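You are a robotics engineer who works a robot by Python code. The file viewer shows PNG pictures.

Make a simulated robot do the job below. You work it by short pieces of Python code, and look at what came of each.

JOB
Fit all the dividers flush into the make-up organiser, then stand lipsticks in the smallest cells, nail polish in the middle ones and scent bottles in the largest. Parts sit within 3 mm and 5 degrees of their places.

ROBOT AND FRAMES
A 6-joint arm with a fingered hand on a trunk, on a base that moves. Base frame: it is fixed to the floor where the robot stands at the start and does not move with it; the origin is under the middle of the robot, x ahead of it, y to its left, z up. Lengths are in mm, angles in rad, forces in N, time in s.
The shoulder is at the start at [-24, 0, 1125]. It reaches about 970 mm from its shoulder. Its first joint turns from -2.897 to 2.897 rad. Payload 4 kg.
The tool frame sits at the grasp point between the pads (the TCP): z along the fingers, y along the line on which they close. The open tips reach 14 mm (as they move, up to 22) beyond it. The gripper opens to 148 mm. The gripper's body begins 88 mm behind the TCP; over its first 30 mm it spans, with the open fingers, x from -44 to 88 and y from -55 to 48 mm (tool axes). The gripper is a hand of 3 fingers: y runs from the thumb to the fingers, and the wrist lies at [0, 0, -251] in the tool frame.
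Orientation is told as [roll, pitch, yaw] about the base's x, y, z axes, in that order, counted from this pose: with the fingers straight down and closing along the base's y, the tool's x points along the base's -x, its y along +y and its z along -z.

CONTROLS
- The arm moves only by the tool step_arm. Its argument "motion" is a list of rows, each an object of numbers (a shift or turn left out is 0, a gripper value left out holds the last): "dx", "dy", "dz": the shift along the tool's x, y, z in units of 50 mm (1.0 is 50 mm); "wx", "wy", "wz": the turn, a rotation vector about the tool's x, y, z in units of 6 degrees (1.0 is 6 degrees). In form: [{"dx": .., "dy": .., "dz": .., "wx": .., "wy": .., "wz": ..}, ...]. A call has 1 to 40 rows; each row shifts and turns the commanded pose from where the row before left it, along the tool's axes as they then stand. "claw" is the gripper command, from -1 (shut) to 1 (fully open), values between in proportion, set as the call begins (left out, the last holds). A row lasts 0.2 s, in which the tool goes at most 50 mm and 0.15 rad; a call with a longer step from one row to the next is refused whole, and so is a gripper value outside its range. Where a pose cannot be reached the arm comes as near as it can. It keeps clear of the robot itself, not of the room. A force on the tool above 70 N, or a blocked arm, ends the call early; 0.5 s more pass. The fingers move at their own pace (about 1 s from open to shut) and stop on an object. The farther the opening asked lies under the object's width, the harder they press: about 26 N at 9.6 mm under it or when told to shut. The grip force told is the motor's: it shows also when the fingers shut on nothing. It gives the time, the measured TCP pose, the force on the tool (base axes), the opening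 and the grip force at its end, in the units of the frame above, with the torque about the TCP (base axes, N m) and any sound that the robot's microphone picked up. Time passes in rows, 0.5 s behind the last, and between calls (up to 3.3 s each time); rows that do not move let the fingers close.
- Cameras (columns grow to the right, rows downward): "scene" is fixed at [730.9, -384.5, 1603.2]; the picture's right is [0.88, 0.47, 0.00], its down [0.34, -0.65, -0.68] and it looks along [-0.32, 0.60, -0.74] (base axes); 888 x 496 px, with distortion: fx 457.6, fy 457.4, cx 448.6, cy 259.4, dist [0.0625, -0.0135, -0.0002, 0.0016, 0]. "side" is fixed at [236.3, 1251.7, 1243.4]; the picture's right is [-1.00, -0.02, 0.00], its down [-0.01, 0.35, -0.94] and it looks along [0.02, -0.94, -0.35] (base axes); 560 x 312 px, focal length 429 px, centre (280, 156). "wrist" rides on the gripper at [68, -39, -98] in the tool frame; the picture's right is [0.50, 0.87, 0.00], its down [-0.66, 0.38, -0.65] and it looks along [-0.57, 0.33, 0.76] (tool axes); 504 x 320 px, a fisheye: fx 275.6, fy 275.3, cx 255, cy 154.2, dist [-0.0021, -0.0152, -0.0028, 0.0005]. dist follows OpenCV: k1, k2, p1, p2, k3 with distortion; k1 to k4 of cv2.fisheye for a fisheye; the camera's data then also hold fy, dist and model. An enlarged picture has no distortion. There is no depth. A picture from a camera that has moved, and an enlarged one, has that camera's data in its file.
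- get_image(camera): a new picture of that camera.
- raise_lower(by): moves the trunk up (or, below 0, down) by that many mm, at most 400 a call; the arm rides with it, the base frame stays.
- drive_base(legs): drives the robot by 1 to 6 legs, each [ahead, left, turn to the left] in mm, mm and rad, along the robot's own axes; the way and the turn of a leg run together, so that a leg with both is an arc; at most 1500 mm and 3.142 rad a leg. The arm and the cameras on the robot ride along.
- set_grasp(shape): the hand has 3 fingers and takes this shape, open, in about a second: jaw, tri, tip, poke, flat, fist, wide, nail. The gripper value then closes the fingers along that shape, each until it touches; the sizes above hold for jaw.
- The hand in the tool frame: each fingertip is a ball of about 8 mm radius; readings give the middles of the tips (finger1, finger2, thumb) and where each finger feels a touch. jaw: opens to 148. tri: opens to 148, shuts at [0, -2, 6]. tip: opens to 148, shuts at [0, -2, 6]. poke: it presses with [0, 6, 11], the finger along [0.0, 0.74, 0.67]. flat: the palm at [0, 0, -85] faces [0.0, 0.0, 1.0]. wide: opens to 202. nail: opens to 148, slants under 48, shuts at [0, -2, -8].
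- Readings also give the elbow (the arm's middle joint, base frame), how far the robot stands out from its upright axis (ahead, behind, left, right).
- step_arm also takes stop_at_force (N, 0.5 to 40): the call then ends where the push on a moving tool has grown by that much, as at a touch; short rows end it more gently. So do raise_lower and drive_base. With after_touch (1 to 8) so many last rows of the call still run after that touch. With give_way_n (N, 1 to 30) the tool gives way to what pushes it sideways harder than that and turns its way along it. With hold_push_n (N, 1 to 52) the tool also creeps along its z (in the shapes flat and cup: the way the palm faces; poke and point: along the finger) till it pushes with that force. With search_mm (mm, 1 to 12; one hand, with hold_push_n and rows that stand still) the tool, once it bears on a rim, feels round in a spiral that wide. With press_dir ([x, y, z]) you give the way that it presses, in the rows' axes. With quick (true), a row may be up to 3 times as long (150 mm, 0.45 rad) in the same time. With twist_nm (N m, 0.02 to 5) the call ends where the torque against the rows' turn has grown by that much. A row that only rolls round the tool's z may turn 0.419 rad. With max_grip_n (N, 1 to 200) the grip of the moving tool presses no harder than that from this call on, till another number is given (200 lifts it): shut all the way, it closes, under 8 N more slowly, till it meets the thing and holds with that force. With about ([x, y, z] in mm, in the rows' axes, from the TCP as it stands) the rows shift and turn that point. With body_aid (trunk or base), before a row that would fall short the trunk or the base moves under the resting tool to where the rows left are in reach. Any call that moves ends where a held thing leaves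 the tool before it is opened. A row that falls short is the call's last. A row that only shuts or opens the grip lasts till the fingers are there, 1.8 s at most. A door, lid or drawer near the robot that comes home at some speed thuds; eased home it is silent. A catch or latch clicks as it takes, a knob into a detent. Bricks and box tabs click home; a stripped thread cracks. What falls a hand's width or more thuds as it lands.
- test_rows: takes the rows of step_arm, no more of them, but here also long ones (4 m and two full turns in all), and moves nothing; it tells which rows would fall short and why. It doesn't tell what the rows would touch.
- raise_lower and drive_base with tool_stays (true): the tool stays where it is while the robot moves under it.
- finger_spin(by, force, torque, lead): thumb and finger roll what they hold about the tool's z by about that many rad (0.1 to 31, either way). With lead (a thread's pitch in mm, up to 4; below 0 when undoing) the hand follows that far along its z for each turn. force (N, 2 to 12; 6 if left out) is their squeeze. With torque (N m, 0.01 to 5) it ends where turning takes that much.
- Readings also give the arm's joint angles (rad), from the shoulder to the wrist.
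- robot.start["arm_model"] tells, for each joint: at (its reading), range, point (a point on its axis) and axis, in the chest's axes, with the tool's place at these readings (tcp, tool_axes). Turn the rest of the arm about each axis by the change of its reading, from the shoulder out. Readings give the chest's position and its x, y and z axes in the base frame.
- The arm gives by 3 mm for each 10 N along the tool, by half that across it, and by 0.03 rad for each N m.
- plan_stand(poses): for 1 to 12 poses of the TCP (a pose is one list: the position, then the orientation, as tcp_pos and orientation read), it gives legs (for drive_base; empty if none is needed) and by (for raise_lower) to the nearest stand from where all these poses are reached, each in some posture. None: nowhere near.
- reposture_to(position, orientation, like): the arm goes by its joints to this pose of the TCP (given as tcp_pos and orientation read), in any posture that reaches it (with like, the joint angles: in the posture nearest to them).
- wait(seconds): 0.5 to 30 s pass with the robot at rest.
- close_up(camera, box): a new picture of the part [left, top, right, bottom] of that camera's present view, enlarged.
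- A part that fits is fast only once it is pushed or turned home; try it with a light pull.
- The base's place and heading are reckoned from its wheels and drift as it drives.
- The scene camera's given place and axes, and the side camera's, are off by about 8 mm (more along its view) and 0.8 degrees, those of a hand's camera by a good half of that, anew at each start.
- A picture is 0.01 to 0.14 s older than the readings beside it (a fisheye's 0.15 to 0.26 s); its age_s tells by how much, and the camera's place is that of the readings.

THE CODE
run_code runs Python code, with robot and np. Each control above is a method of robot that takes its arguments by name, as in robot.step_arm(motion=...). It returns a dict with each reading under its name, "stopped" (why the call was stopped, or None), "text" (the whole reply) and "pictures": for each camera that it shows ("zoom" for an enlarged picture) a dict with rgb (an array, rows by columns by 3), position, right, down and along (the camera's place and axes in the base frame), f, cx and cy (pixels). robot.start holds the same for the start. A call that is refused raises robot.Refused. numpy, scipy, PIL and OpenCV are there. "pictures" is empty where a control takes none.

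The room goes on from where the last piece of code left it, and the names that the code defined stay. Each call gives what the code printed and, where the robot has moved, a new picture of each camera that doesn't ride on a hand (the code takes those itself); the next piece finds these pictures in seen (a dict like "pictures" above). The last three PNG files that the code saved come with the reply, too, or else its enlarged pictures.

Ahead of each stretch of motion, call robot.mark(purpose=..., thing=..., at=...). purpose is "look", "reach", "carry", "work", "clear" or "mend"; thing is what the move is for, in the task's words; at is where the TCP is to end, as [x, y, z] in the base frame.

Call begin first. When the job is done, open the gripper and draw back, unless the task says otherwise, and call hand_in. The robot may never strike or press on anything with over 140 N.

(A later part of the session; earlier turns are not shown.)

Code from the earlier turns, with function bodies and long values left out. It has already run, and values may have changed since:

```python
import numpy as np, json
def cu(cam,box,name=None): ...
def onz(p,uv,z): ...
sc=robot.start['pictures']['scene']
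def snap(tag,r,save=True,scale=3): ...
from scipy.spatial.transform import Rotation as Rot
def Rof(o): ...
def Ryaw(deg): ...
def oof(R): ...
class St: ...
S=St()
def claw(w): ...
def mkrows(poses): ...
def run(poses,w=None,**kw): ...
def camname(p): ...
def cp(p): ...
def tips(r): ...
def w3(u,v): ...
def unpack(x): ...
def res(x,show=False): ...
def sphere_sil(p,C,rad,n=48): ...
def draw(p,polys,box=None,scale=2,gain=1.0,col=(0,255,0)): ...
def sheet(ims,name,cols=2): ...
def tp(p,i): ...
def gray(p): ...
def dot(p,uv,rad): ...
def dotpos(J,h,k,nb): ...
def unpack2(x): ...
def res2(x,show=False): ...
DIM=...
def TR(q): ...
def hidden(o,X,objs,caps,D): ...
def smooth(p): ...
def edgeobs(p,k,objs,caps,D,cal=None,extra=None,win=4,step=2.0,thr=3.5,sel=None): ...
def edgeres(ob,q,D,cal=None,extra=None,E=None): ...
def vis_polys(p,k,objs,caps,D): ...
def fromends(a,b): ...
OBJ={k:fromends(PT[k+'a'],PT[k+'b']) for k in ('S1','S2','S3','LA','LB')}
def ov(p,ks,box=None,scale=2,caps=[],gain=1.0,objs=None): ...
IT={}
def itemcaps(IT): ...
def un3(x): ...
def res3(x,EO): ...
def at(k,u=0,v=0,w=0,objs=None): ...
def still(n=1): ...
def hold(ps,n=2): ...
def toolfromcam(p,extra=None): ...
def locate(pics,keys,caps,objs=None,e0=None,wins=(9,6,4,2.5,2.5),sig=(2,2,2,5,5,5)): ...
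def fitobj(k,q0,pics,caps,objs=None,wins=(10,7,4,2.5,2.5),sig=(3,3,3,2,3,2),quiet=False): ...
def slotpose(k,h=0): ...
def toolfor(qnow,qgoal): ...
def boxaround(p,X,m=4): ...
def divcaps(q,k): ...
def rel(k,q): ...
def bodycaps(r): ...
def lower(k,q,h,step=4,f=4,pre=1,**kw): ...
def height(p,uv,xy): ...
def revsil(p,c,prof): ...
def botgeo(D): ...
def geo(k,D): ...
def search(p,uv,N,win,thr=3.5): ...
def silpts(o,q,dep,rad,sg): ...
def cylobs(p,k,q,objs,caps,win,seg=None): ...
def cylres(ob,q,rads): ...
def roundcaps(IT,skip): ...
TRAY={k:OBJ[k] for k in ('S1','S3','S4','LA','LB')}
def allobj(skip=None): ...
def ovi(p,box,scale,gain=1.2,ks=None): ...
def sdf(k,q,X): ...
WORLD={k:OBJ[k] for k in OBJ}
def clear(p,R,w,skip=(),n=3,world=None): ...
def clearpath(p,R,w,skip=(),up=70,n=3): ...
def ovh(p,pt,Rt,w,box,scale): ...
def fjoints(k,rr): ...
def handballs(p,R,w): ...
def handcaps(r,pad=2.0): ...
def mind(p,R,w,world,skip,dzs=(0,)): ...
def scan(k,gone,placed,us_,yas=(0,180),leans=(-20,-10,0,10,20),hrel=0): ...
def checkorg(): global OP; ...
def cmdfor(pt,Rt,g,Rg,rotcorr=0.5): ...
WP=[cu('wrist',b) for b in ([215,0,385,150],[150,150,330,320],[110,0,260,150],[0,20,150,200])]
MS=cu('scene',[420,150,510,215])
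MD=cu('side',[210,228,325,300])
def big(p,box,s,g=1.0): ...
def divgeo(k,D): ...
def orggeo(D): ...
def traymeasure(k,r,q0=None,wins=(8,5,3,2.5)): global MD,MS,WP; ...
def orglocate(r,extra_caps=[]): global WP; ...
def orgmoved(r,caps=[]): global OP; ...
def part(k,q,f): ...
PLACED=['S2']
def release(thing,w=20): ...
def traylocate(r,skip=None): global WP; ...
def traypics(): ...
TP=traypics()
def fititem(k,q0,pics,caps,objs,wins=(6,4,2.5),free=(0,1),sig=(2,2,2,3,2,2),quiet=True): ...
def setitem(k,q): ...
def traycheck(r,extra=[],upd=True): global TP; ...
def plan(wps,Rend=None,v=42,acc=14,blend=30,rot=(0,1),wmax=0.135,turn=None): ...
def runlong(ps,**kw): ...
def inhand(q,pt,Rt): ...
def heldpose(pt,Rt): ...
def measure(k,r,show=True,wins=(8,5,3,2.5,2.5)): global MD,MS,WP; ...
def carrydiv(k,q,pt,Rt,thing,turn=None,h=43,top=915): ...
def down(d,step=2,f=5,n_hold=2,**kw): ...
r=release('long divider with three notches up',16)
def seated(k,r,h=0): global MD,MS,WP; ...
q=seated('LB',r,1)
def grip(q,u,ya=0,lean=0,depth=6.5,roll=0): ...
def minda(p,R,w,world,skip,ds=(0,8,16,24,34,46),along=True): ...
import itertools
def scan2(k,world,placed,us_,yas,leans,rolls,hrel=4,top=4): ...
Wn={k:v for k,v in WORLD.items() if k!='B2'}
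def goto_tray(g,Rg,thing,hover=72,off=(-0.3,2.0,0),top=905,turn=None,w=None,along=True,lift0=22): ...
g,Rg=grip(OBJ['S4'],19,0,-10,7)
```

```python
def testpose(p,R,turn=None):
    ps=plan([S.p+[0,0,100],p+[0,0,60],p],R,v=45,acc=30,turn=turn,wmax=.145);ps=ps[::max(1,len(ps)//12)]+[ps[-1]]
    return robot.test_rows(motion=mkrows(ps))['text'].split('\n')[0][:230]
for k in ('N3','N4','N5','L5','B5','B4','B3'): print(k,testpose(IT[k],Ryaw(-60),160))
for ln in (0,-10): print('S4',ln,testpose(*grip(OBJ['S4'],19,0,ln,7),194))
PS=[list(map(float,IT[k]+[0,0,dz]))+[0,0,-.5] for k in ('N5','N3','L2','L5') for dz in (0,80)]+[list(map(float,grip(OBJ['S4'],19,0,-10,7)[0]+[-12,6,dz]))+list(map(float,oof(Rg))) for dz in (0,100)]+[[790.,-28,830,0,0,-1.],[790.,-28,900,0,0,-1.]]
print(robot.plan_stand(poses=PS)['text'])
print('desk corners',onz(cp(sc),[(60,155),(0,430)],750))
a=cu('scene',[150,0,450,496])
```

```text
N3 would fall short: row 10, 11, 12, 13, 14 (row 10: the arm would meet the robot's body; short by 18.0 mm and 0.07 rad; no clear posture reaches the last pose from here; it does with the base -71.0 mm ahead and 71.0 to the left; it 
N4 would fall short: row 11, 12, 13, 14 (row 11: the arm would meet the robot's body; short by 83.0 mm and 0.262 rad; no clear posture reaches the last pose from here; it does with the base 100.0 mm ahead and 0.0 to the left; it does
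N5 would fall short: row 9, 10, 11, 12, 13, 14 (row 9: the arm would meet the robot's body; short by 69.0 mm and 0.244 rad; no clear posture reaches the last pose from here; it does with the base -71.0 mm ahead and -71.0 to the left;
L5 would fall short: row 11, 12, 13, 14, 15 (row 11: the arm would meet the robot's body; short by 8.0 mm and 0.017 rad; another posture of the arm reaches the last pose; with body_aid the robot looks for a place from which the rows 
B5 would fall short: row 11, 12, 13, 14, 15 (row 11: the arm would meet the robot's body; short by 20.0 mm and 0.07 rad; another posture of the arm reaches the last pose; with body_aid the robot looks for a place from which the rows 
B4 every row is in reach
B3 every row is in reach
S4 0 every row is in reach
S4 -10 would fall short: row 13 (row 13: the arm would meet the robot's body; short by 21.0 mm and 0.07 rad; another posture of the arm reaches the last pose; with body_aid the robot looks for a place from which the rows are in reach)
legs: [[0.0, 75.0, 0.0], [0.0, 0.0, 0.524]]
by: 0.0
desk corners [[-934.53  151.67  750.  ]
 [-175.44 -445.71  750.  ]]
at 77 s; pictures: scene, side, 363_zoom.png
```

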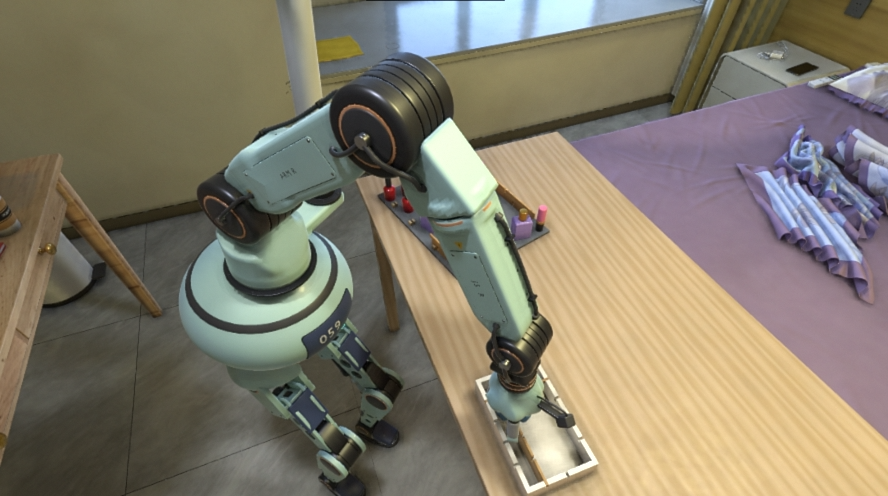

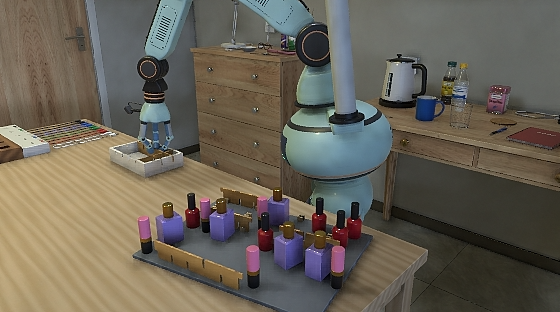

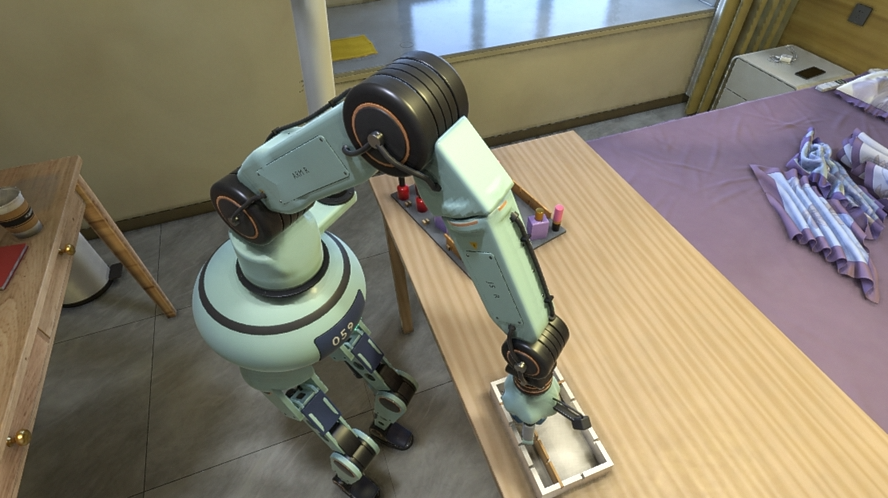

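```python
robot.mark(purpose='clear',thing='long divider with three notches up',at=[670,-18,910])
r=run(plan([S.p+[0,0,105]],Ryaw(150),rot=(35,1.01),acc=11))
robot.mark(purpose='reach',thing='short divider with one notch up and one down',at=[620,190,910])
rb=robot.drive_base(legs=[[0,0,0.45]]);print(rb['text'])
```

```text
t 78.8 tcp [669.5, -19.5, 911.2] ori [-0.001, -0.001, 2.616] F [0.6, -0.1, -0.3] M [0.05, 0.04, -0.01] w 16.9 gf 0.0 stop None
    fingertips: [[14.0, 8.2, 6.8], [-14.1, 8.1, 5.5], [0.2, -15.3, 6.1]] | joint angles: [0.007, 0.487, 0.0, 1.85, 0.005, 0.674, 2.082] | joints allow a turn about the tool's z of: [0.873, -5.061] | chest position: [146.1, -14.9, 1129.3]
    cmd [671.34 -18.07 911.08] read-cmd [-1.84 -1.43  0.12] dori [-1.   -1.   -1.99]
t: 80.6
tcp_pos: [621.4, 190.1, 909.7]
orientation: [-0.003, -0.003, 3.075]
contact_force: [-0.3, 0.1, 0.7]
moment: [-0.01, -0.01, 0.02]
width: 16.9
gripper_force: 0.0
shape: jaw
fingertips: [[14.0, 8.2, 6.8], [-14.1, 8.1, 5.5], [0.2, -15.3, 6.1]]
joint angles: [0.007, 0.489, 0.0, 1.848, 0.005, 0.674, 2.082]
elbow: [401.8, 82.8, 1406.3]
trunk travel left (down, up): [-275.0, 42.0]
robot x, y, heading: [199.9, -17.5, 0.456]
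stands out: [578.0, 278.0, 335.0, 260.0]
chest position: [151.0, -38.9, 1129.8]
chest axes: [[0.8897, 0.4371, -0.1323], [-0.4409, 0.8975, 0.0], [0.1187, 0.0583, 0.9912]]
at 81 s; pictures: scene, side
```

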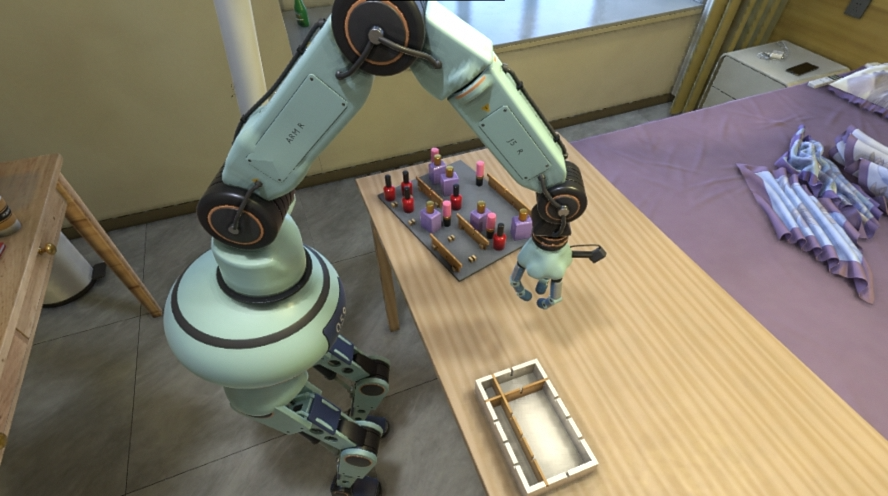

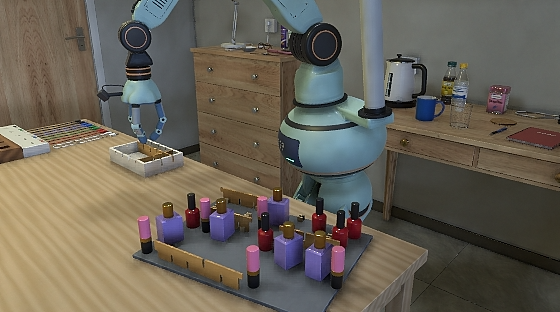

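```python
Rz=Rot.from_euler('z',0.458).as_matrix();b0=np.array([199.5,-17.4,0]);S.p=b0+Rz@(S.p-b0);S.R=Rz@S.R;S.r=rb
print(S.p,np.degrees(oof(S.R)),np.array(rb['tcp_pos'])-S.p)
hv=g-np.array([-1.,1,0])-Rg[:,2]*72
ps=hold(plan([hv-Rg[:,2]*34,hv],Rg,rot=(0,20),blend=24,turn=157,wmax=.145,acc=11),3)
robot.mark(purpose='reach',thing='short divider with one notch up and one down',at=g.tolist())
r=runlong(ps,w=23)
def traylocate(r,skip=None,**kw):
    global WP
    WP=[cu('wrist',b) for b in ([215,0,385,150],[110,0,260,150],[0,20,150,200],[350,20,504,200])];ob=allobj(skip)
    return locate(WP,[j for j in ob if np.linalg.norm(ob[j][:2]-S.p[:2])<280],handcaps(r)+roundcaps(IT,None),objs=ob,**kw)
pt,Rt=traylocate(r,wins=(16,12,9,6,4,2.5,2.5),sig=(5,5,3,5,5,8));traycheck(r,WP);checkorg()
print(minda(g,Rg,23,WORLD,['S4'])[:4])
sheet([ov(p,list(allobj()),None,1.3,handcaps(r)+roundcaps(IT,None),1.4,allobj()) for p in WP],'ov.png')
```

```text
[623.01 190.62 911.08] [  0.     0.   176.24] [-1.61 -0.52 -1.38]
t 86.5 tcp [209.4, 491.3, 874.3] ori [-0.003, -0.173, -0.468] F [0.2, -0.1, 0.4] M [0.0, -0.03, 0.01] w 23.4 gf 0.0 stop None
    mean force: [-0.12, -0.33, -0.08] | fingertips: [[16.9, 10.5, 6.4], [-16.6, 10.2, 5.3], [0.4, -19.2, 6.0]] | joint angles: [-1.127, 0.723, 0.0, 1.679, -0.38, 0.806, 0.766] | joints allow a turn about the tool's z of: [2.094, -3.665] | chest position: [151.0, -39.0, 1129.8]
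    cmd [212.07 493.78 872.89] read-cmd [-2.67 -2.48  1.41] dori [-3.    1.53 -2.58]
located: n 638 med 0.3 in 0.82 e [  3.72   1.49  -1.59  -1.65  -6.35 -12.05] tool [214.44 493.36 872.76] [ -0.4  -10.32 -27.45] tool-cmd [ 2.37 -0.42 -0.13] [-0.4  -0.32 -0.78]
L1 -0.0,0.0 n285 89% | L2 -0.0,0.2 n124 81% | L3 0.1,-0.3 n310 93% | L4 0.0,0.2 n310 88% | L5 0.1,0.6 n124 89% | N1 0.2,1.4 n237 84% | N2 0.3,-0.7 n306 91% | N3 0.0,-0.1 n112 88% | N4 -0.1,0.2 n162 88% | N5 -0.1,0.1 n123 93% | B1 0.0,0.0 n479 89% | B2 -0.0,0.0 n754 91% | B3 -0.0,0.2 n742 86% | B4 -0.1,0.2 n630 78% | B5 0.1,0.1 n408 80%
fit O [699.91  -0.76 801.12 -41.33  -0.    -0.  ] [('scene', 599, 0.24), ('scene', 572, 0.14), ('side', 951, 0.11)] sd [0.01 0.01 0.01 0.01 0.   0.  ]
   moved by [ 0.    0.01 -0.   -0.   -0.   -0.  ]
S2   in slot frame: centre [ 0.02 -0.22 -0.01] angles [-0.05  0.15  0.06] lower corners [-57.81  -0.08 -35.95] [ 57.77  -0.18 -36.08]
LB   in slot frame: centre [-0.16 -0.03  0.07] angles [ 0.01  0.29 -0.04] lower corners [-97.45   0.15 -35.99] [ 97.18   0.17 -35.86]
[(7.1, 'B5', 'f1.m'), (7.5, 'N2', 'f2.m'), (11.5, 'N3', 'th.m'), (15.0, 'B4', 'f2.0')]
at 87 s; pictures: scene, side, ov.png
```

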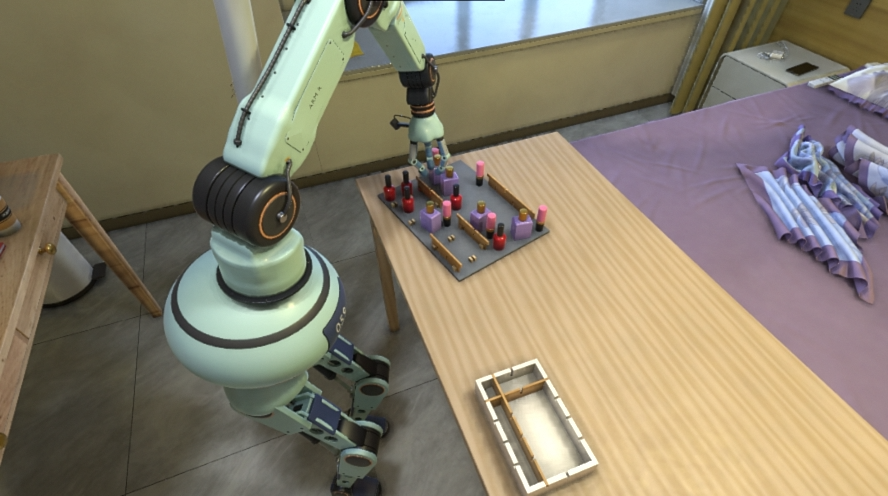

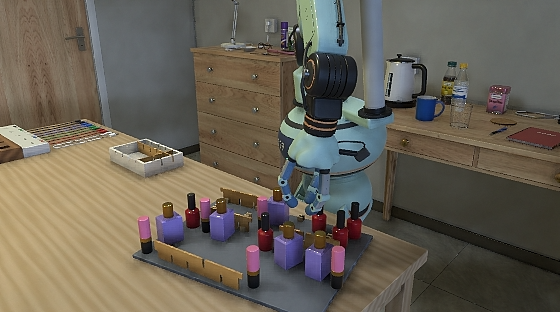

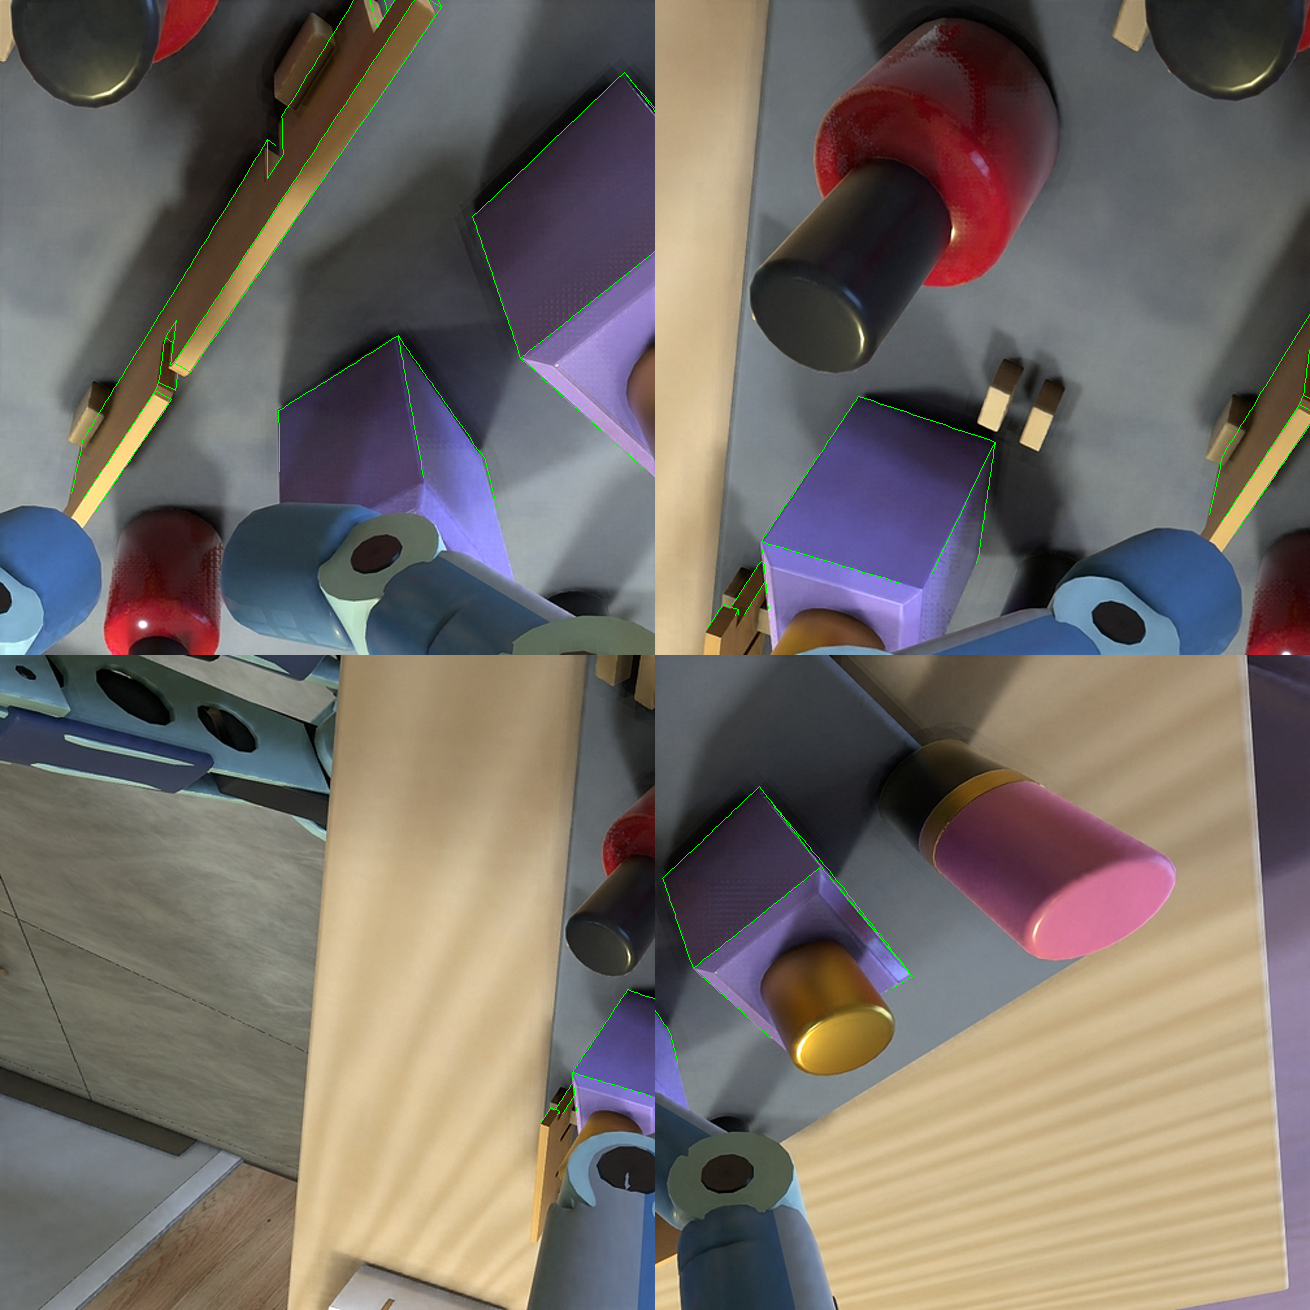

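```python
FRR=Rot.from_euler('z',-0.0102).as_matrix()
def fixp(p):
    if camname(p)=='wrist':
        p['position']=b0+FRR@(p['position']-b0)
        for a in ('right','down','along'): p[a]=FRR@p[a]
    return p
def fixr(r):
    r['tcp_pos']=np.round(b0+FRR@(np.array(r['tcp_pos'])-b0),1).tolist();r['orientation']=np.round(oof(FRR@Rof(r['orientation'])),4).tolist();return r
def cu(cam,box): return fixp(robot.close_up(camera=cam,box=box)['pictures']['zoom'])
def brief(r):
    d=np.array(r['orientation'])-oof(S.R);d=(d+np.pi)%(2*np.pi)-np.pi
    print('t',r['t'],'tcp',r['tcp_pos'],'read-cmd',np.array(r['tcp_pos'])-S.p,'F',r.get('mean force',r['contact_force']),'M',r['moment'],'w',r['width'],'gf',r['gripper_force'],'j',r['joint angles'],'STOP '+r['stopped'][:70] if r['stopped'] else '')
    ex=[l for l in r['text'].split('\n') if l.split(':')[0] not in ('t','tcp_pos','orientation','contact_force','moment','width','gripper_force','shape','elbow','trunk travel left (down, up)','robot x, y, heading','stands out','chest axes','mean force','joint angles','chest position',"joints allow a turn about the tool's z of") and not l.startswith('stopped')]
    print('     ',' | '.join(ex))
def run(poses,w=None,**kw):
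    rows=mkrows(poses)
    if w is not None: kw['claw']=claw(w)
    r=fixr(robot.step_arm(motion=rows,**kw))
    S.p,S.R=poses[-1][0].copy(),poses[-1][1].copy();S.r=r
    brief(r)
    if r['stopped']: S.p=np.array(r['tcp_pos'],float)
    return r
S.p=pt.copy();S.R=Rot.from_rotvec(Rot.from_matrix(Rt@S.R.T).as_rotvec()*[.5,.5,1]).as_matrix()@S.R
def descend(g,Rg,pt,Rt,bias=(0,0,0),v=18,f=4):
    gc,Rc_=cmdfor(pt,Rt,g,Rg);gc=gc+bias;d=np.linalg.norm(gc-S.p);ax=(S.p-gc)/d
    ax=-Rg[:,2] if ax@-Rg[:,2]>ax[2] else np.array([0,0,1.])
    return run(hold(plan([gc+ax*d*.72,gc],Rc_,v=v,acc=5,rot=(0,.4),blend=8),3))
r=descend(g,Rg,pt,Rt)
pt,Rt=traylocate(r);c,R=TR(OBJ['S4']);err=(pt-g)@R;print('tool-goal',err,mind(pt,Rt,23,WORLD,[])[:3])
```

```text
t 88.6 tcp [223.9, 489.4, 804.0] read-cmd [1.65 0.24 2.02] F [-0.35, 0.02, -0.17] M [0.01, 0.02, 0.01] w 23.4 gf 0.0 j [-1.096, 0.85, 0.0, 1.682, -0.45, 0.668, 0.806] 
      fingertips: [[16.9, 10.5, 6.4], [-16.6, 10.2, 5.3], [0.4, -19.2, 6.0]]
located: n 475 med 0.42 in 0.78 e [-0.98  0.55 -0.68  2.1  -2.27  0.16] tool [223.38 490.03 802.91] [  0.09  -9.73 -26.34] tool-cmd [1.14 0.87 0.93] [-0.02  0.19  0.35]
tool-goal [0.62 1.29 0.93] [(3.7, 'S4', 'f1.0'), (6.6, 'N2', 'f2.m'), (7.4, 'B5', 'f1.m')]
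at 89 s; pictures: scene, side, 387_zoom.png, 388_zoom.png, 389_zoom.png
```

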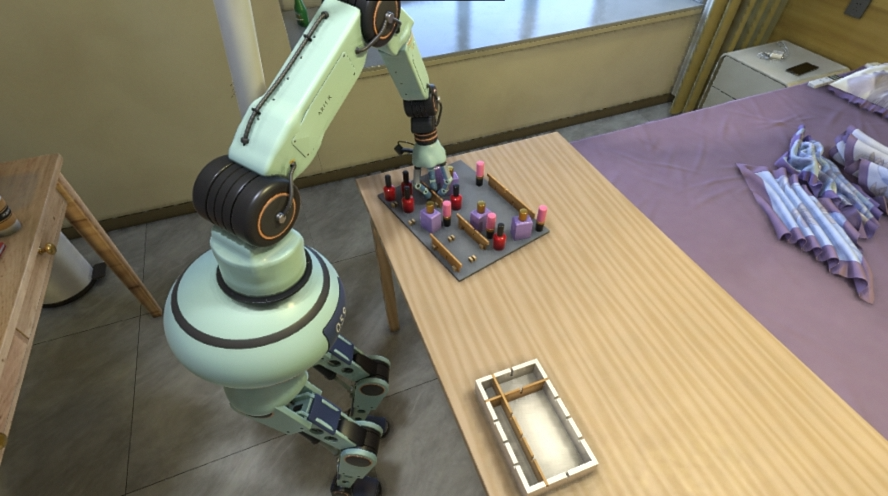

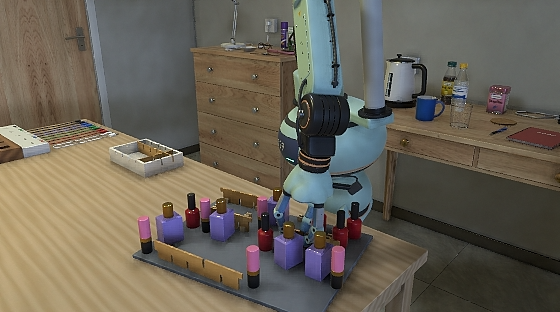

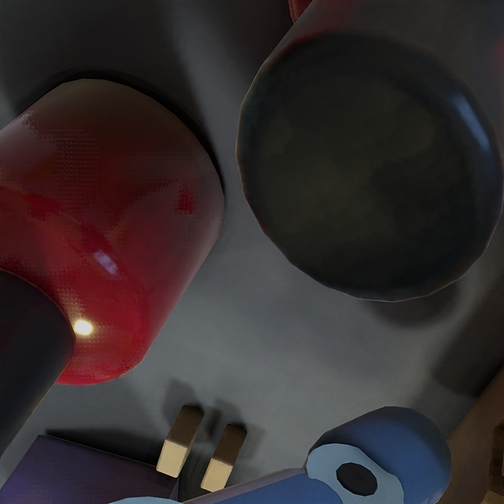

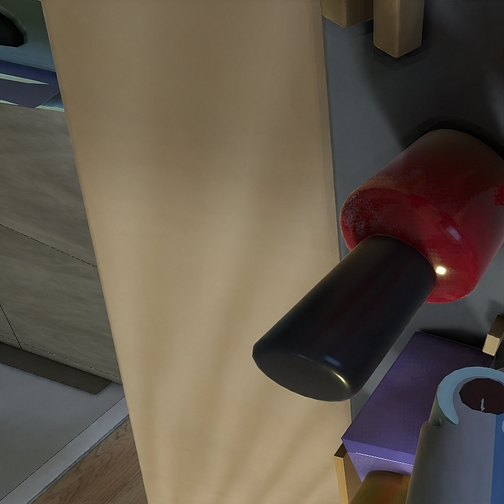

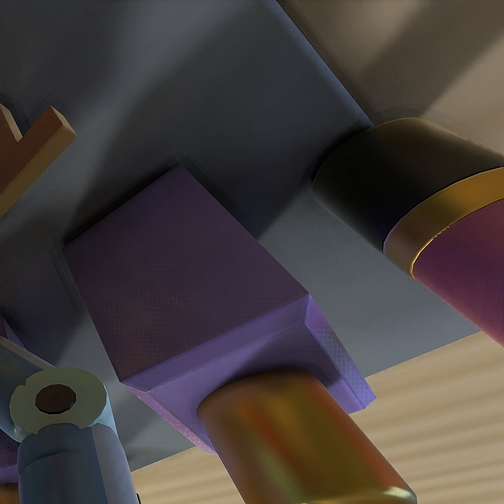

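```python
print(minda(pt,Rt,4,WORLD,['S4'],along=False)[:3])
r=run(still(1),w=0,max_grip_n=15);r=run(still(1))
q,pt,Rt=traymeasure('S4',r,OBJ['S4']+[0,0,1,0,1.5,0],wins=(12,8,5,3,2.5))
OFF_O=np.array([-1.5,-1.5,-1.5])
if abs(q[4])<6 and r['gripper_force']>10:
    ps=carrydiv('S4',q,pt,Rt,'short divider with one notch up and one down',h=44)
    r=runlong(ps);del TRAY['S4'];del WORLD['S4']
    q=measure('S4',r,wins=(12,8,5,3,2.5,2.5))
```

```text
[(13.0, 'B5', 'f1.m'), (13.4, 'N2', 'f2.m'), (15.1, 'B4', 'f2.0')]
t 89.9 tcp [223.9, 489.4, 804.2] read-cmd [1.65 0.24 2.22] F [0.17, 0.07, 0.17] M [-0.01, -0.01, 0.03] w 4.1 gf 14.5 j [-1.096, 0.848, 0.0, 1.682, -0.45, 0.668, 0.806] 
      fingertips: [[7.7, 5.5, 5.1], [-7.2, 3.8, 6.2], [-0.5, -11.8, 5.7]] | touch: [[4.6, 1.2, 5.9], [-3.9, 0.0, 6.3], [0.5, -6.2, 5.7]]
t 90.4 tcp [223.8, 489.2, 803.9] read-cmd [1.55 0.04 1.92] F [-0.22, -0.15, 0.0] M [-0.01, 0.02, 0.01] w 4.6 gf 14.7 j [-1.096, 0.85, 0.0, 1.682, -0.449, 0.668, 0.806] 
      fingertips: [[5.0, 3.7, 3.5], [-6.3, 4.2, 5.1], [0.4, -11.4, 5.1]] | touch: [-, -, [-0.1, -5.6, 5.2]]
located: n 429 med 0.19 in 0.84 e [-0.89  0.84 -0.64  1.77 -2.08 -0.99] tool [223.35 490.05 802.92] [  0.04  -9.74 -26.39] tool-cmd [1.1  0.88 0.94] [-0.06  0.18  0.29]
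fit S4 [205.64 494.52 802.3  -26.79  -0.26  -0.52] [('wrist', 156, 0.32), ('wrist', 20, 0.39), ('wrist', 10, 0.3), ('scene', 79, 0.63), ('side', 27, 0.25)] sd [0.03 0.03 0.05 0.03 0.06 0.05]
   vs start [ 0.71  0.58  1.2  -0.12 -0.26 -0.52]
31 [695.17  29.97 847.1 ] [ 0.37 -9.4  48.73]
t 96.7 tcp [698.7, 30.8, 844.8] read-cmd [ 3.53  0.83 -2.3 ] F [-0.11, 0.07, -0.38] M [0.01, -0.01, 0.02] w 4.7 gf 15.2 j [0.4, 0.644, 0.0, 1.84, 0.412, 0.459, -2.731] 
      fingertips: [[5.0, 3.7, 3.5], [-5.4, 4.2, 5.0], [0.4, -11.4, 5.1]] | touch: [-, -, [0.1, -6.2, 5.4]]
located: n 634 med 0.29 in 0.93 e [ 2.66 -0.25 -0.18 -2.4   3.7   0.64] tool [699.05  31.6  843.38] [ 0.43 -9.31 48.82] tool-cmd [ 3.88  1.64 -3.72] [0.06 0.1  0.09]
fit S4 [690.11  15.72 841.99  48.28   2.62  -1.55] [('wrist', 145, 0.27), ('wrist', 21, 0.25), ('wrist', 6, 0.31), ('wrist', 54, 0.31), ('scene', 39, 0.96), ('side', 164, 0.26)] sd [0.02 0.02 0.02 0.02 0.04 0.03]
   vs in-hand guess [-0.12  0.11 -0.88 -0.21  2.5  -1.46]
   in slot frame: centre [ 5.9  -1.75 40.87] angles [-0.39  2.62 -1.55] lower corners [-50.89   0.28   3.36] [64.65 -0.51  6.48]
at 97 s; pictures: scene, side, ov.png
```

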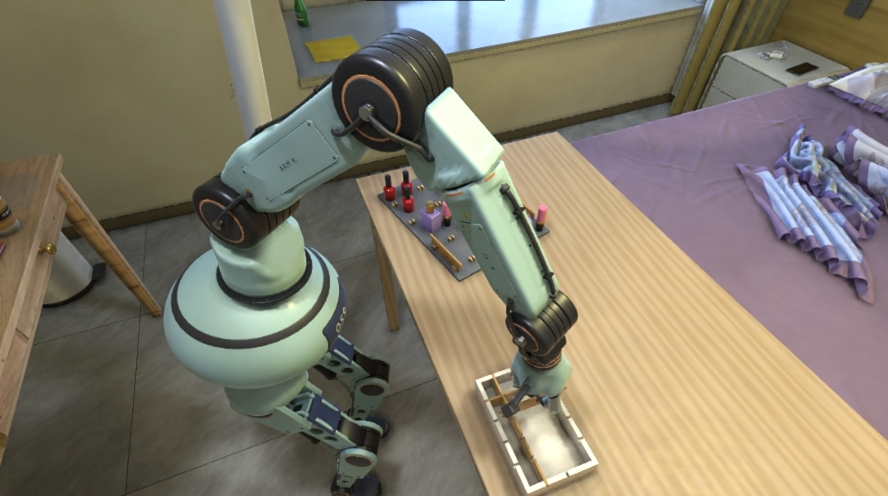

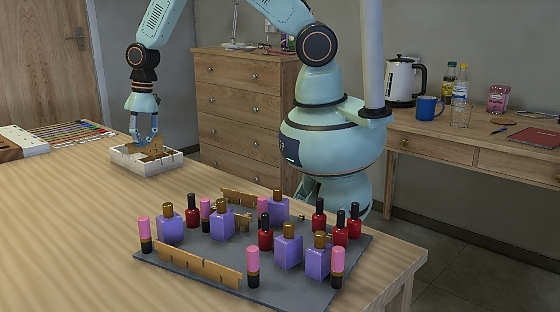

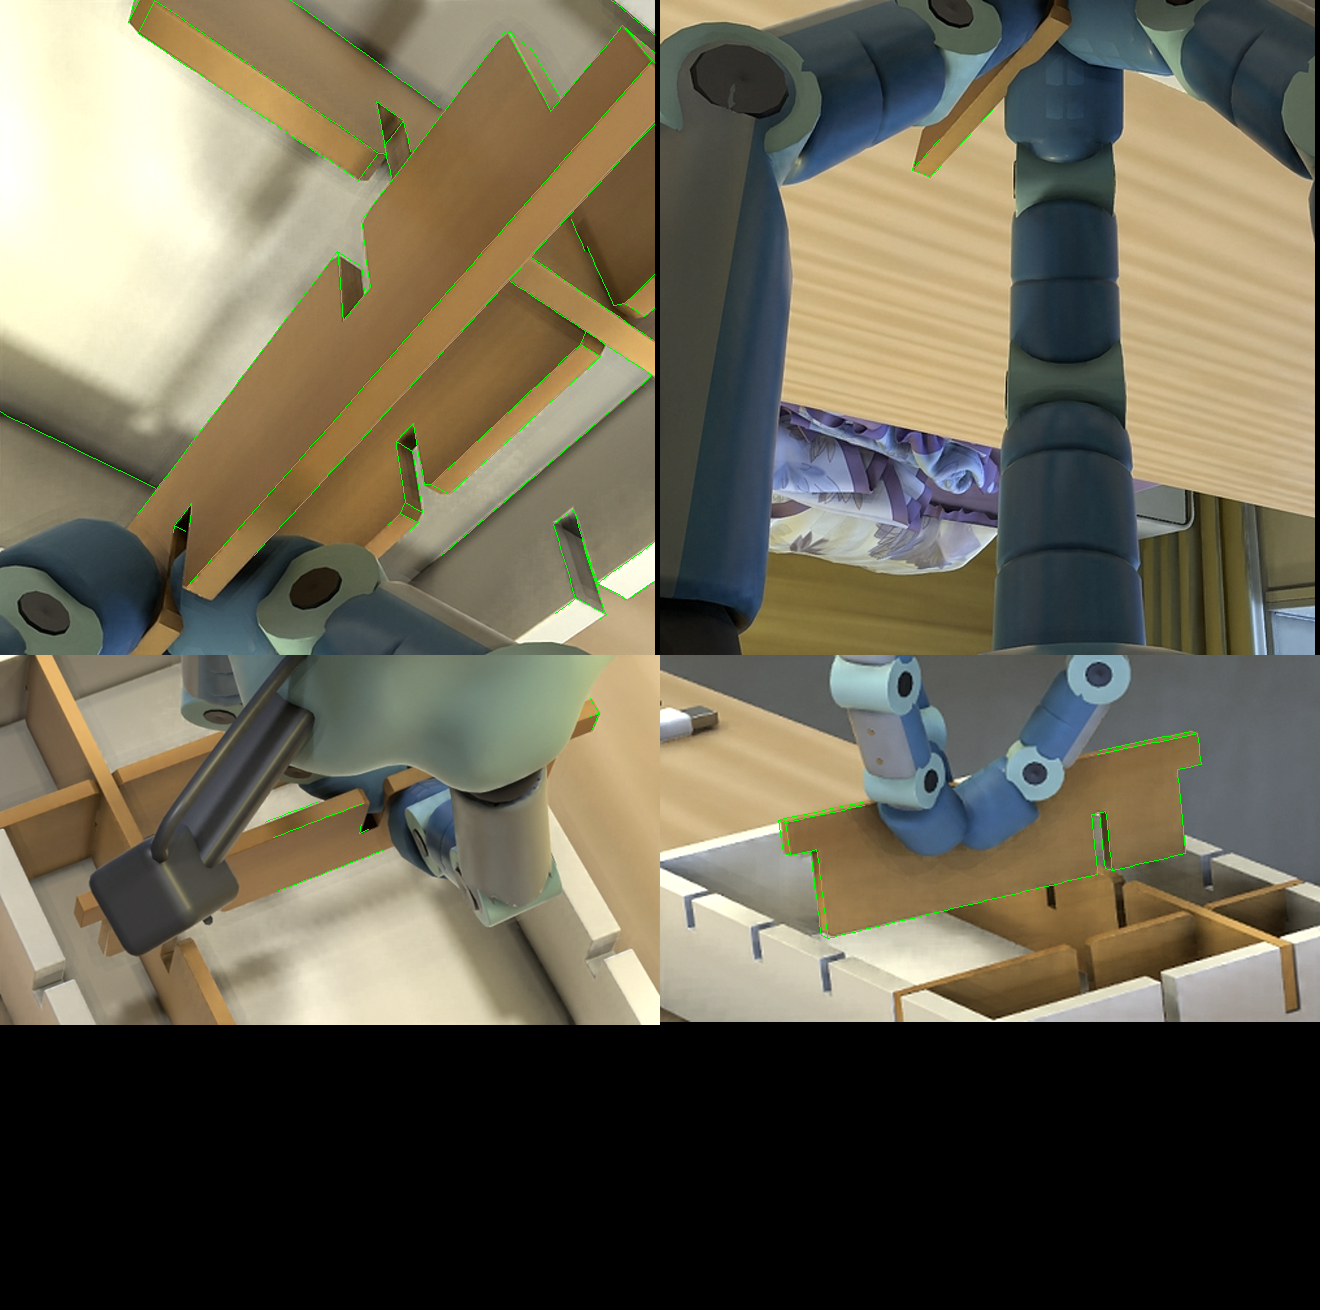

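```python
OFF_O=np.array([3.5,1.5,-3.3])
def square(k,q,h=38.6):
    p0,Rg=toolfor(q,slotpose(k,h));up=max(1.5,(S.p[2]-p0[2])*.7)
    r=run(hold(plan([p0+[0,0,up],p0],Rg,v=4,acc=3,blend=1.5,rot=(0,.65)),3));return r,measure(k,r,show=False)
r,q=square('S4',q)
```

```text
t 98.0 tcp [693.1, 26.9, 840.1] read-cmd [ 3.31 -0.07 -4.09] F [-0.31, -0.2, -0.13] M [0.02, 0.01, 0.0] w 4.7 gf 14.7 j [0.379, 0.634, 0.0, 1.871, 0.312, 0.41, -2.642] 
      fingertips: [[5.0, 3.7, 3.5], [-5.4, 4.2, 5.0], [0.4, -11.4, 5.1]] | touch: [-, -, [-0.2, -5.5, 4.7]]
located: n 708 med 0.28 in 0.89 e [ 2.43  0.89  1.03 -4.5   4.46 -2.11] tool [693.46  28.63 840.38] [-2.15 -7.6  49.76] tool-cmd [ 3.66  1.67 -3.81] [0.11 0.23 0.27]
fit S4 [684.61  12.66 839.53  48.88   0.06   0.1 ] [('wrist', 139, 0.29), ('wrist', 28, 0.28), ('wrist', 5, 0.31), ('wrist', 54, 0.28), ('scene', 23, 2.0), ('side', 150, 0.23)] sd [0.02 0.02 0.02 0.02 0.04 0.03]
   vs in-hand guess [-0.06  0.05 -0.16  0.02  0.01 -0.03]
   in slot frame: centre [-0.02  0.35 38.41] angles [0.21 0.06 0.1 ] lower corners [-57.87   0.17   2.5 ] [57.71  0.6   2.31]
at 98 s; pictures: scene, side, 418_zoom.png, 419_zoom.png, 420_zoom.png
```

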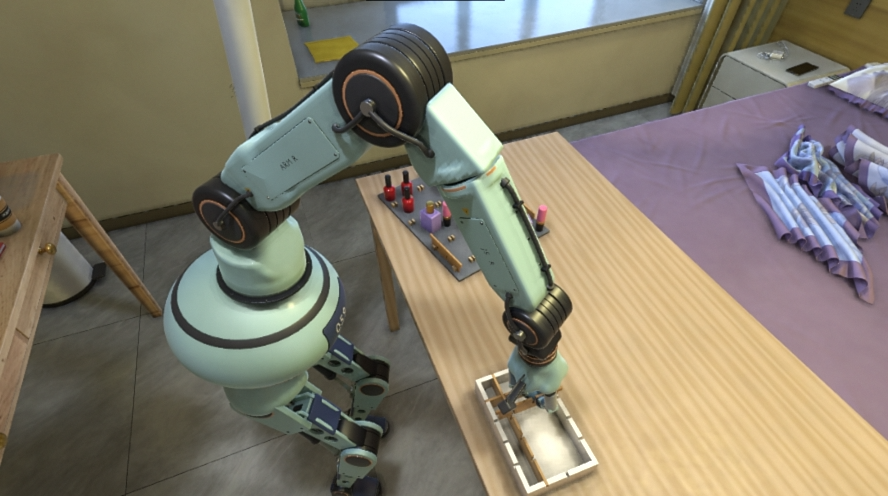

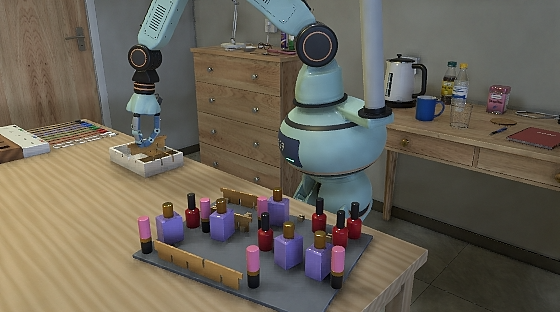

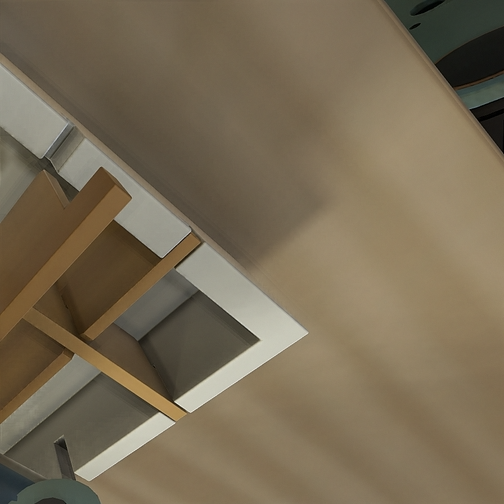

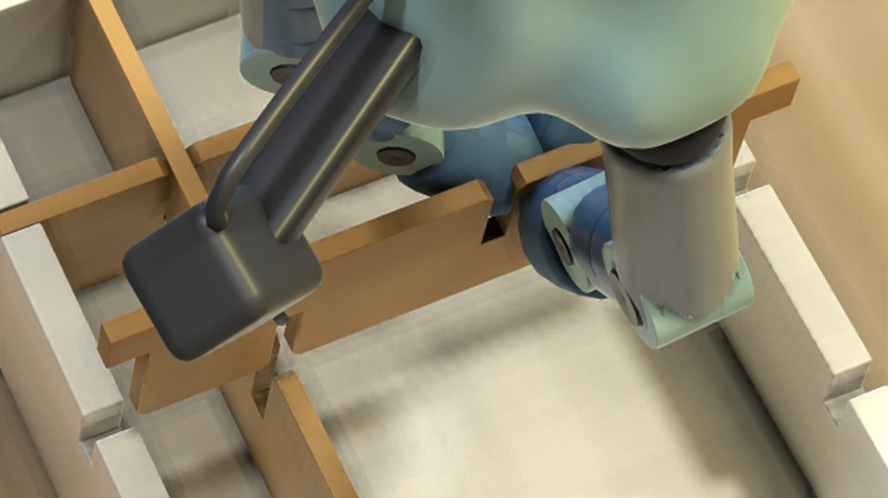

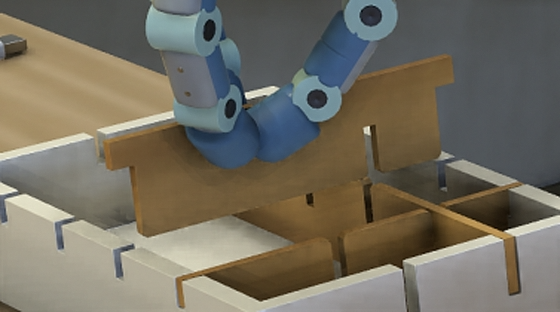

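```python
def errs(k,q,aim=(0,0)):
    c,R=TR(slotpose(k));c1,R1_=TR(q);a=DIM['al']-4 if k[0]=='L' else DIM['as_']-4
    f=lambda u,w:(c1+R1_@[u,0,w]-c)@R-[u,0,0]
    return f(0,-25)[0]-aim[0],f(-a,-10)[1]-aim[1],f(a,-10)[1]-aim[1]
def stage(k,q,h,aim=(0,0),step=2.5,f=4.5,gain=.7):
    s0=slotpose(k,q[2]-OBJ['O'][2]);c,R=TR(s0);s1=s0.copy();s1[:3]+=R@[aim[0],aim[1],0]
    d=q-s1;d[2]=0;d[3]=(d[3]+180)%360-180;d[:2]*=gain
    for j,lim in ((3,.1),(4,.35),(5,.25)): d[j]*=(abs(d[j])>lim)*.9
    qq=s0+d;p0,Rg=toolfor(qq,s0);p0[2]=S.p[2];H=s0[2]-OBJ['O'][2]-h;n=int(np.ceil(H/step)) if H>.05 else 0
    ps=[(p0,Rg)]+[(p0-[0,0,H*(i+1)/n],Rg) for i in range(n)]
    r=run(hold(ps,2),stop_at_force=f);q=measure(k,r,show=False)
    if r['stopped']: S.p=S.tool[0]-OFF_O
    e=errs(k,q,aim);print('   errs u, v ends',np.round(e,2));return r,q,e
r,q,e=stage('S4',q,19.6,aim=(0,-.15),step=3)
```

```text
t 100.2 tcp [694.7, 28.9, 822.3] read-cmd [ 4.58  2.17 -3.08] F [0.16, 0.08, 0.01] M [-0.01, 0.0, -0.03] w 4.7 gf 15.5 j [0.377, 0.677, 0.0, 1.862, 0.339, 0.377, -2.669] 
      fingertips: [[5.0, 3.7, 3.5], [-5.4, 4.2, 5.0], [0.4, -11.4, 5.1]] | touch: [-, -, [0.8, -6.1, 4.4]]
located: n 680 med 0.35 in 0.87 e [ 1.51 -0.24 -0.33 -2.48  3.6   0.71] tool [694.07  28.48 820.66] [-2.12 -7.74 49.72] tool-cmd [ 3.95  1.75 -4.72] [0.14 0.08 0.43]
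fit S4 [685.32  12.44 819.99  48.87   0.18   0.07] [('wrist', 135, 0.22), ('wrist', 19, 0.21), ('wrist', 7, 0.28), ('wrist', 51, 0.33), ('scene', 39, 0.33), ('side', 96, 0.19)] sd [0.02 0.02 0.03 0.02 0.04 0.03]
   vs in-hand guess [ 0.11 -0.08  0.22  0.01  0.1   0.12]
   in slot frame: centre [ 0.27 -0.33 18.86] angles [0.2  0.18 0.07] lower corners [-57.56  -0.41 -17.06] [ 58.02  -0.02 -17.21]
   errs u, v ends [ 0.24 -0.36  0.06]
at 100 s; pictures: scene, side, 429_zoom.png, 430_zoom.png, 431_zoom.png
```

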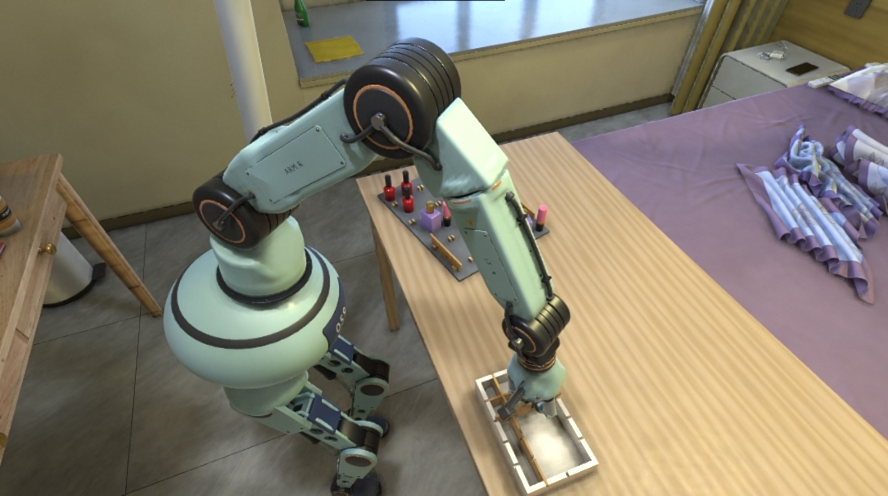

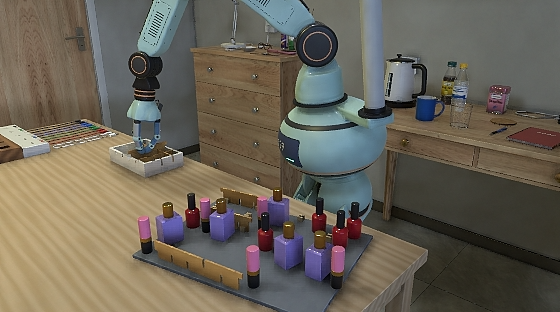

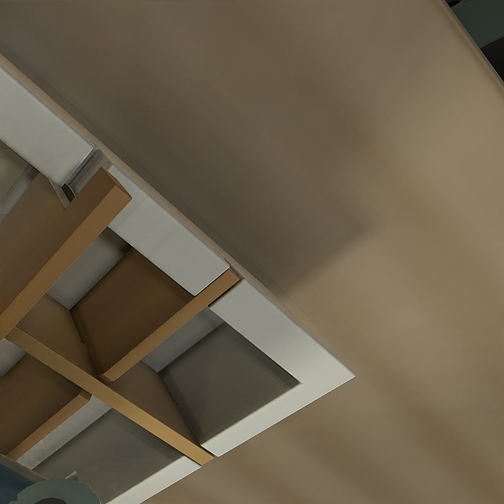

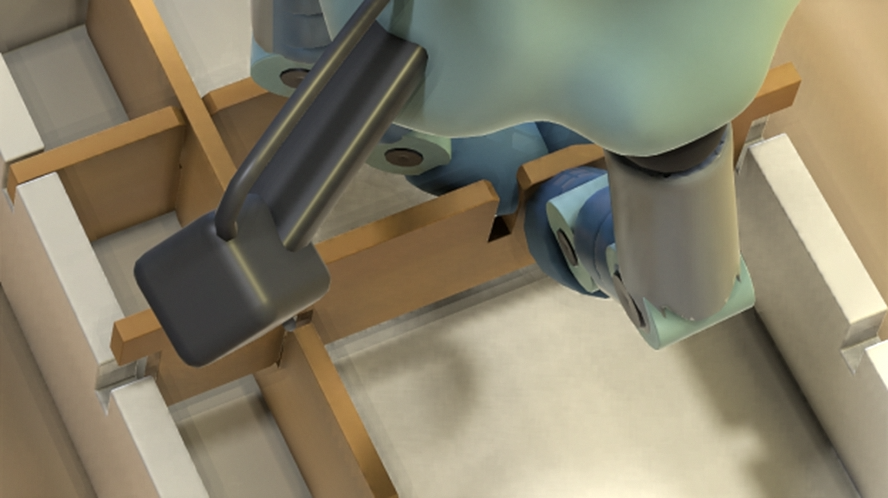

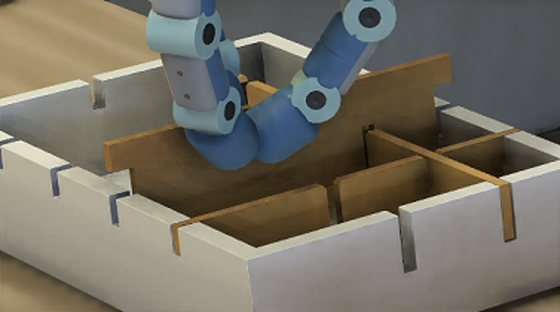

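```python
r,q,e=stage('S4',q,11.8,aim=(0,-.05),step=1.8)
if not r['stopped'] and max(abs(e[1]),abs(e[2]))<.6:
    r,q,e=stage('S4',q,1.2,step=2.0)
    print(mind(*S.tool,18,WORLD,[]))
```

```text
t 101.8 tcp [692.9, 28.3, 814.2] read-cmd [ 3.01  1.6  -4.12] F [0.24, 0.01, -0.17] M [0.03, -0.02, 0.02] w 4.7 gf 14.5 j [0.375, 0.693, 0.0, 1.859, 0.347, 0.363, -2.669] 
      fingertips: [[5.0, 3.7, 3.5], [-5.4, 4.2, 5.0], [0.4, -11.4, 5.1]] | touch: [-, -, [0.5, -6.0, 5.1]]
located: n 681 med 0.37 in 0.89 e [ 1.31 -0.52  0.53 -2.27  3.37 -1.65] tool [693.75  28.41 814.01] [-2.08 -7.72 49.23] tool-cmd [ 3.86  1.71 -4.31] [0.18 0.11 0.11]
fit S4 [684.8   12.56 813.01  48.36   0.09   0.06] [('wrist', 119, 0.44), ('wrist', 22, 0.07), ('wrist', 6, 0.53), ('wrist', 43, 0.28), ('scene', 46, 0.86), ('side', 83, 0.14)] sd [0.02 0.02 0.03 0.02 0.05 0.03]
   vs in-hand guess [-0.07  0.12 -0.33 -0.01 -0.14 -0.03]
   in slot frame: centre [ 0.02  0.14 11.89] angles [-0.31  0.09  0.06] lower corners [-57.81   0.51 -24.05] [ 57.77  -0.11 -24.18]
   errs u, v ends [-0.01  0.54 -0.12]
t 103.6 tcp [692.3, 28.0, 810.8] read-cmd [2.42 1.36 3.17] F [-1.7, -0.8, 1.6] M [0.02, 0.0, -0.01] w 4.8 gf 15.9 j [0.375, 0.702, 0.0, 1.861, 0.36, 0.354, -2.69] STOP stopped in row 6: the force on the tool changed by as much as was aske
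      fingertips: [[5.0, 3.7, 3.5], [-5.4, 4.2, 5.0], [0.4, -11.4, 5.1]] | touch: [-, -, [0.4, -5.5, 4.9]]
located: n 632 med 0.39 in 0.86 e [ 1.94  0.11 -1.69  0.98  3.26  0.29] tool [692.52  28.29 809.19] [-1.97 -7.92 49.69] tool-cmd [ 0.22  0.29 -1.61] [ 0.29 -0.09  0.3 ]
fit S4 [683.63  11.92 807.78  49.56   0.1   -1.95] [('wrist', 110, 0.4), ('wrist', 21, 0.12), ('wrist', 7, 0.27), ('wrist', 33, 0.31), ('scene', 42, 0.53), ('side', 42, 0.4)] sd [0.03 0.04 0.07 0.04 0.05 0.07]
   vs in-hand guess [-0.07 -0.45 -0.34  0.72 -0.09 -1.81]
   in slot frame: centre [-1.24  0.6   6.65] angles [ 0.89  0.1  -1.95] lower corners [-57.76  -0.21 -31.29] [ 57.74   1.58 -27.36]
   errs u, v ends [-0.39 -0.33  1.59]
[(8.5, 'LB', 'f1.0'), (9.4, 'S2', 'f1.0'), (12.0, 'O', 'f2.0')]
at 104 s; pictures: scene, side, 450_zoom.png, 451_zoom.png, 452_zoom.png
```

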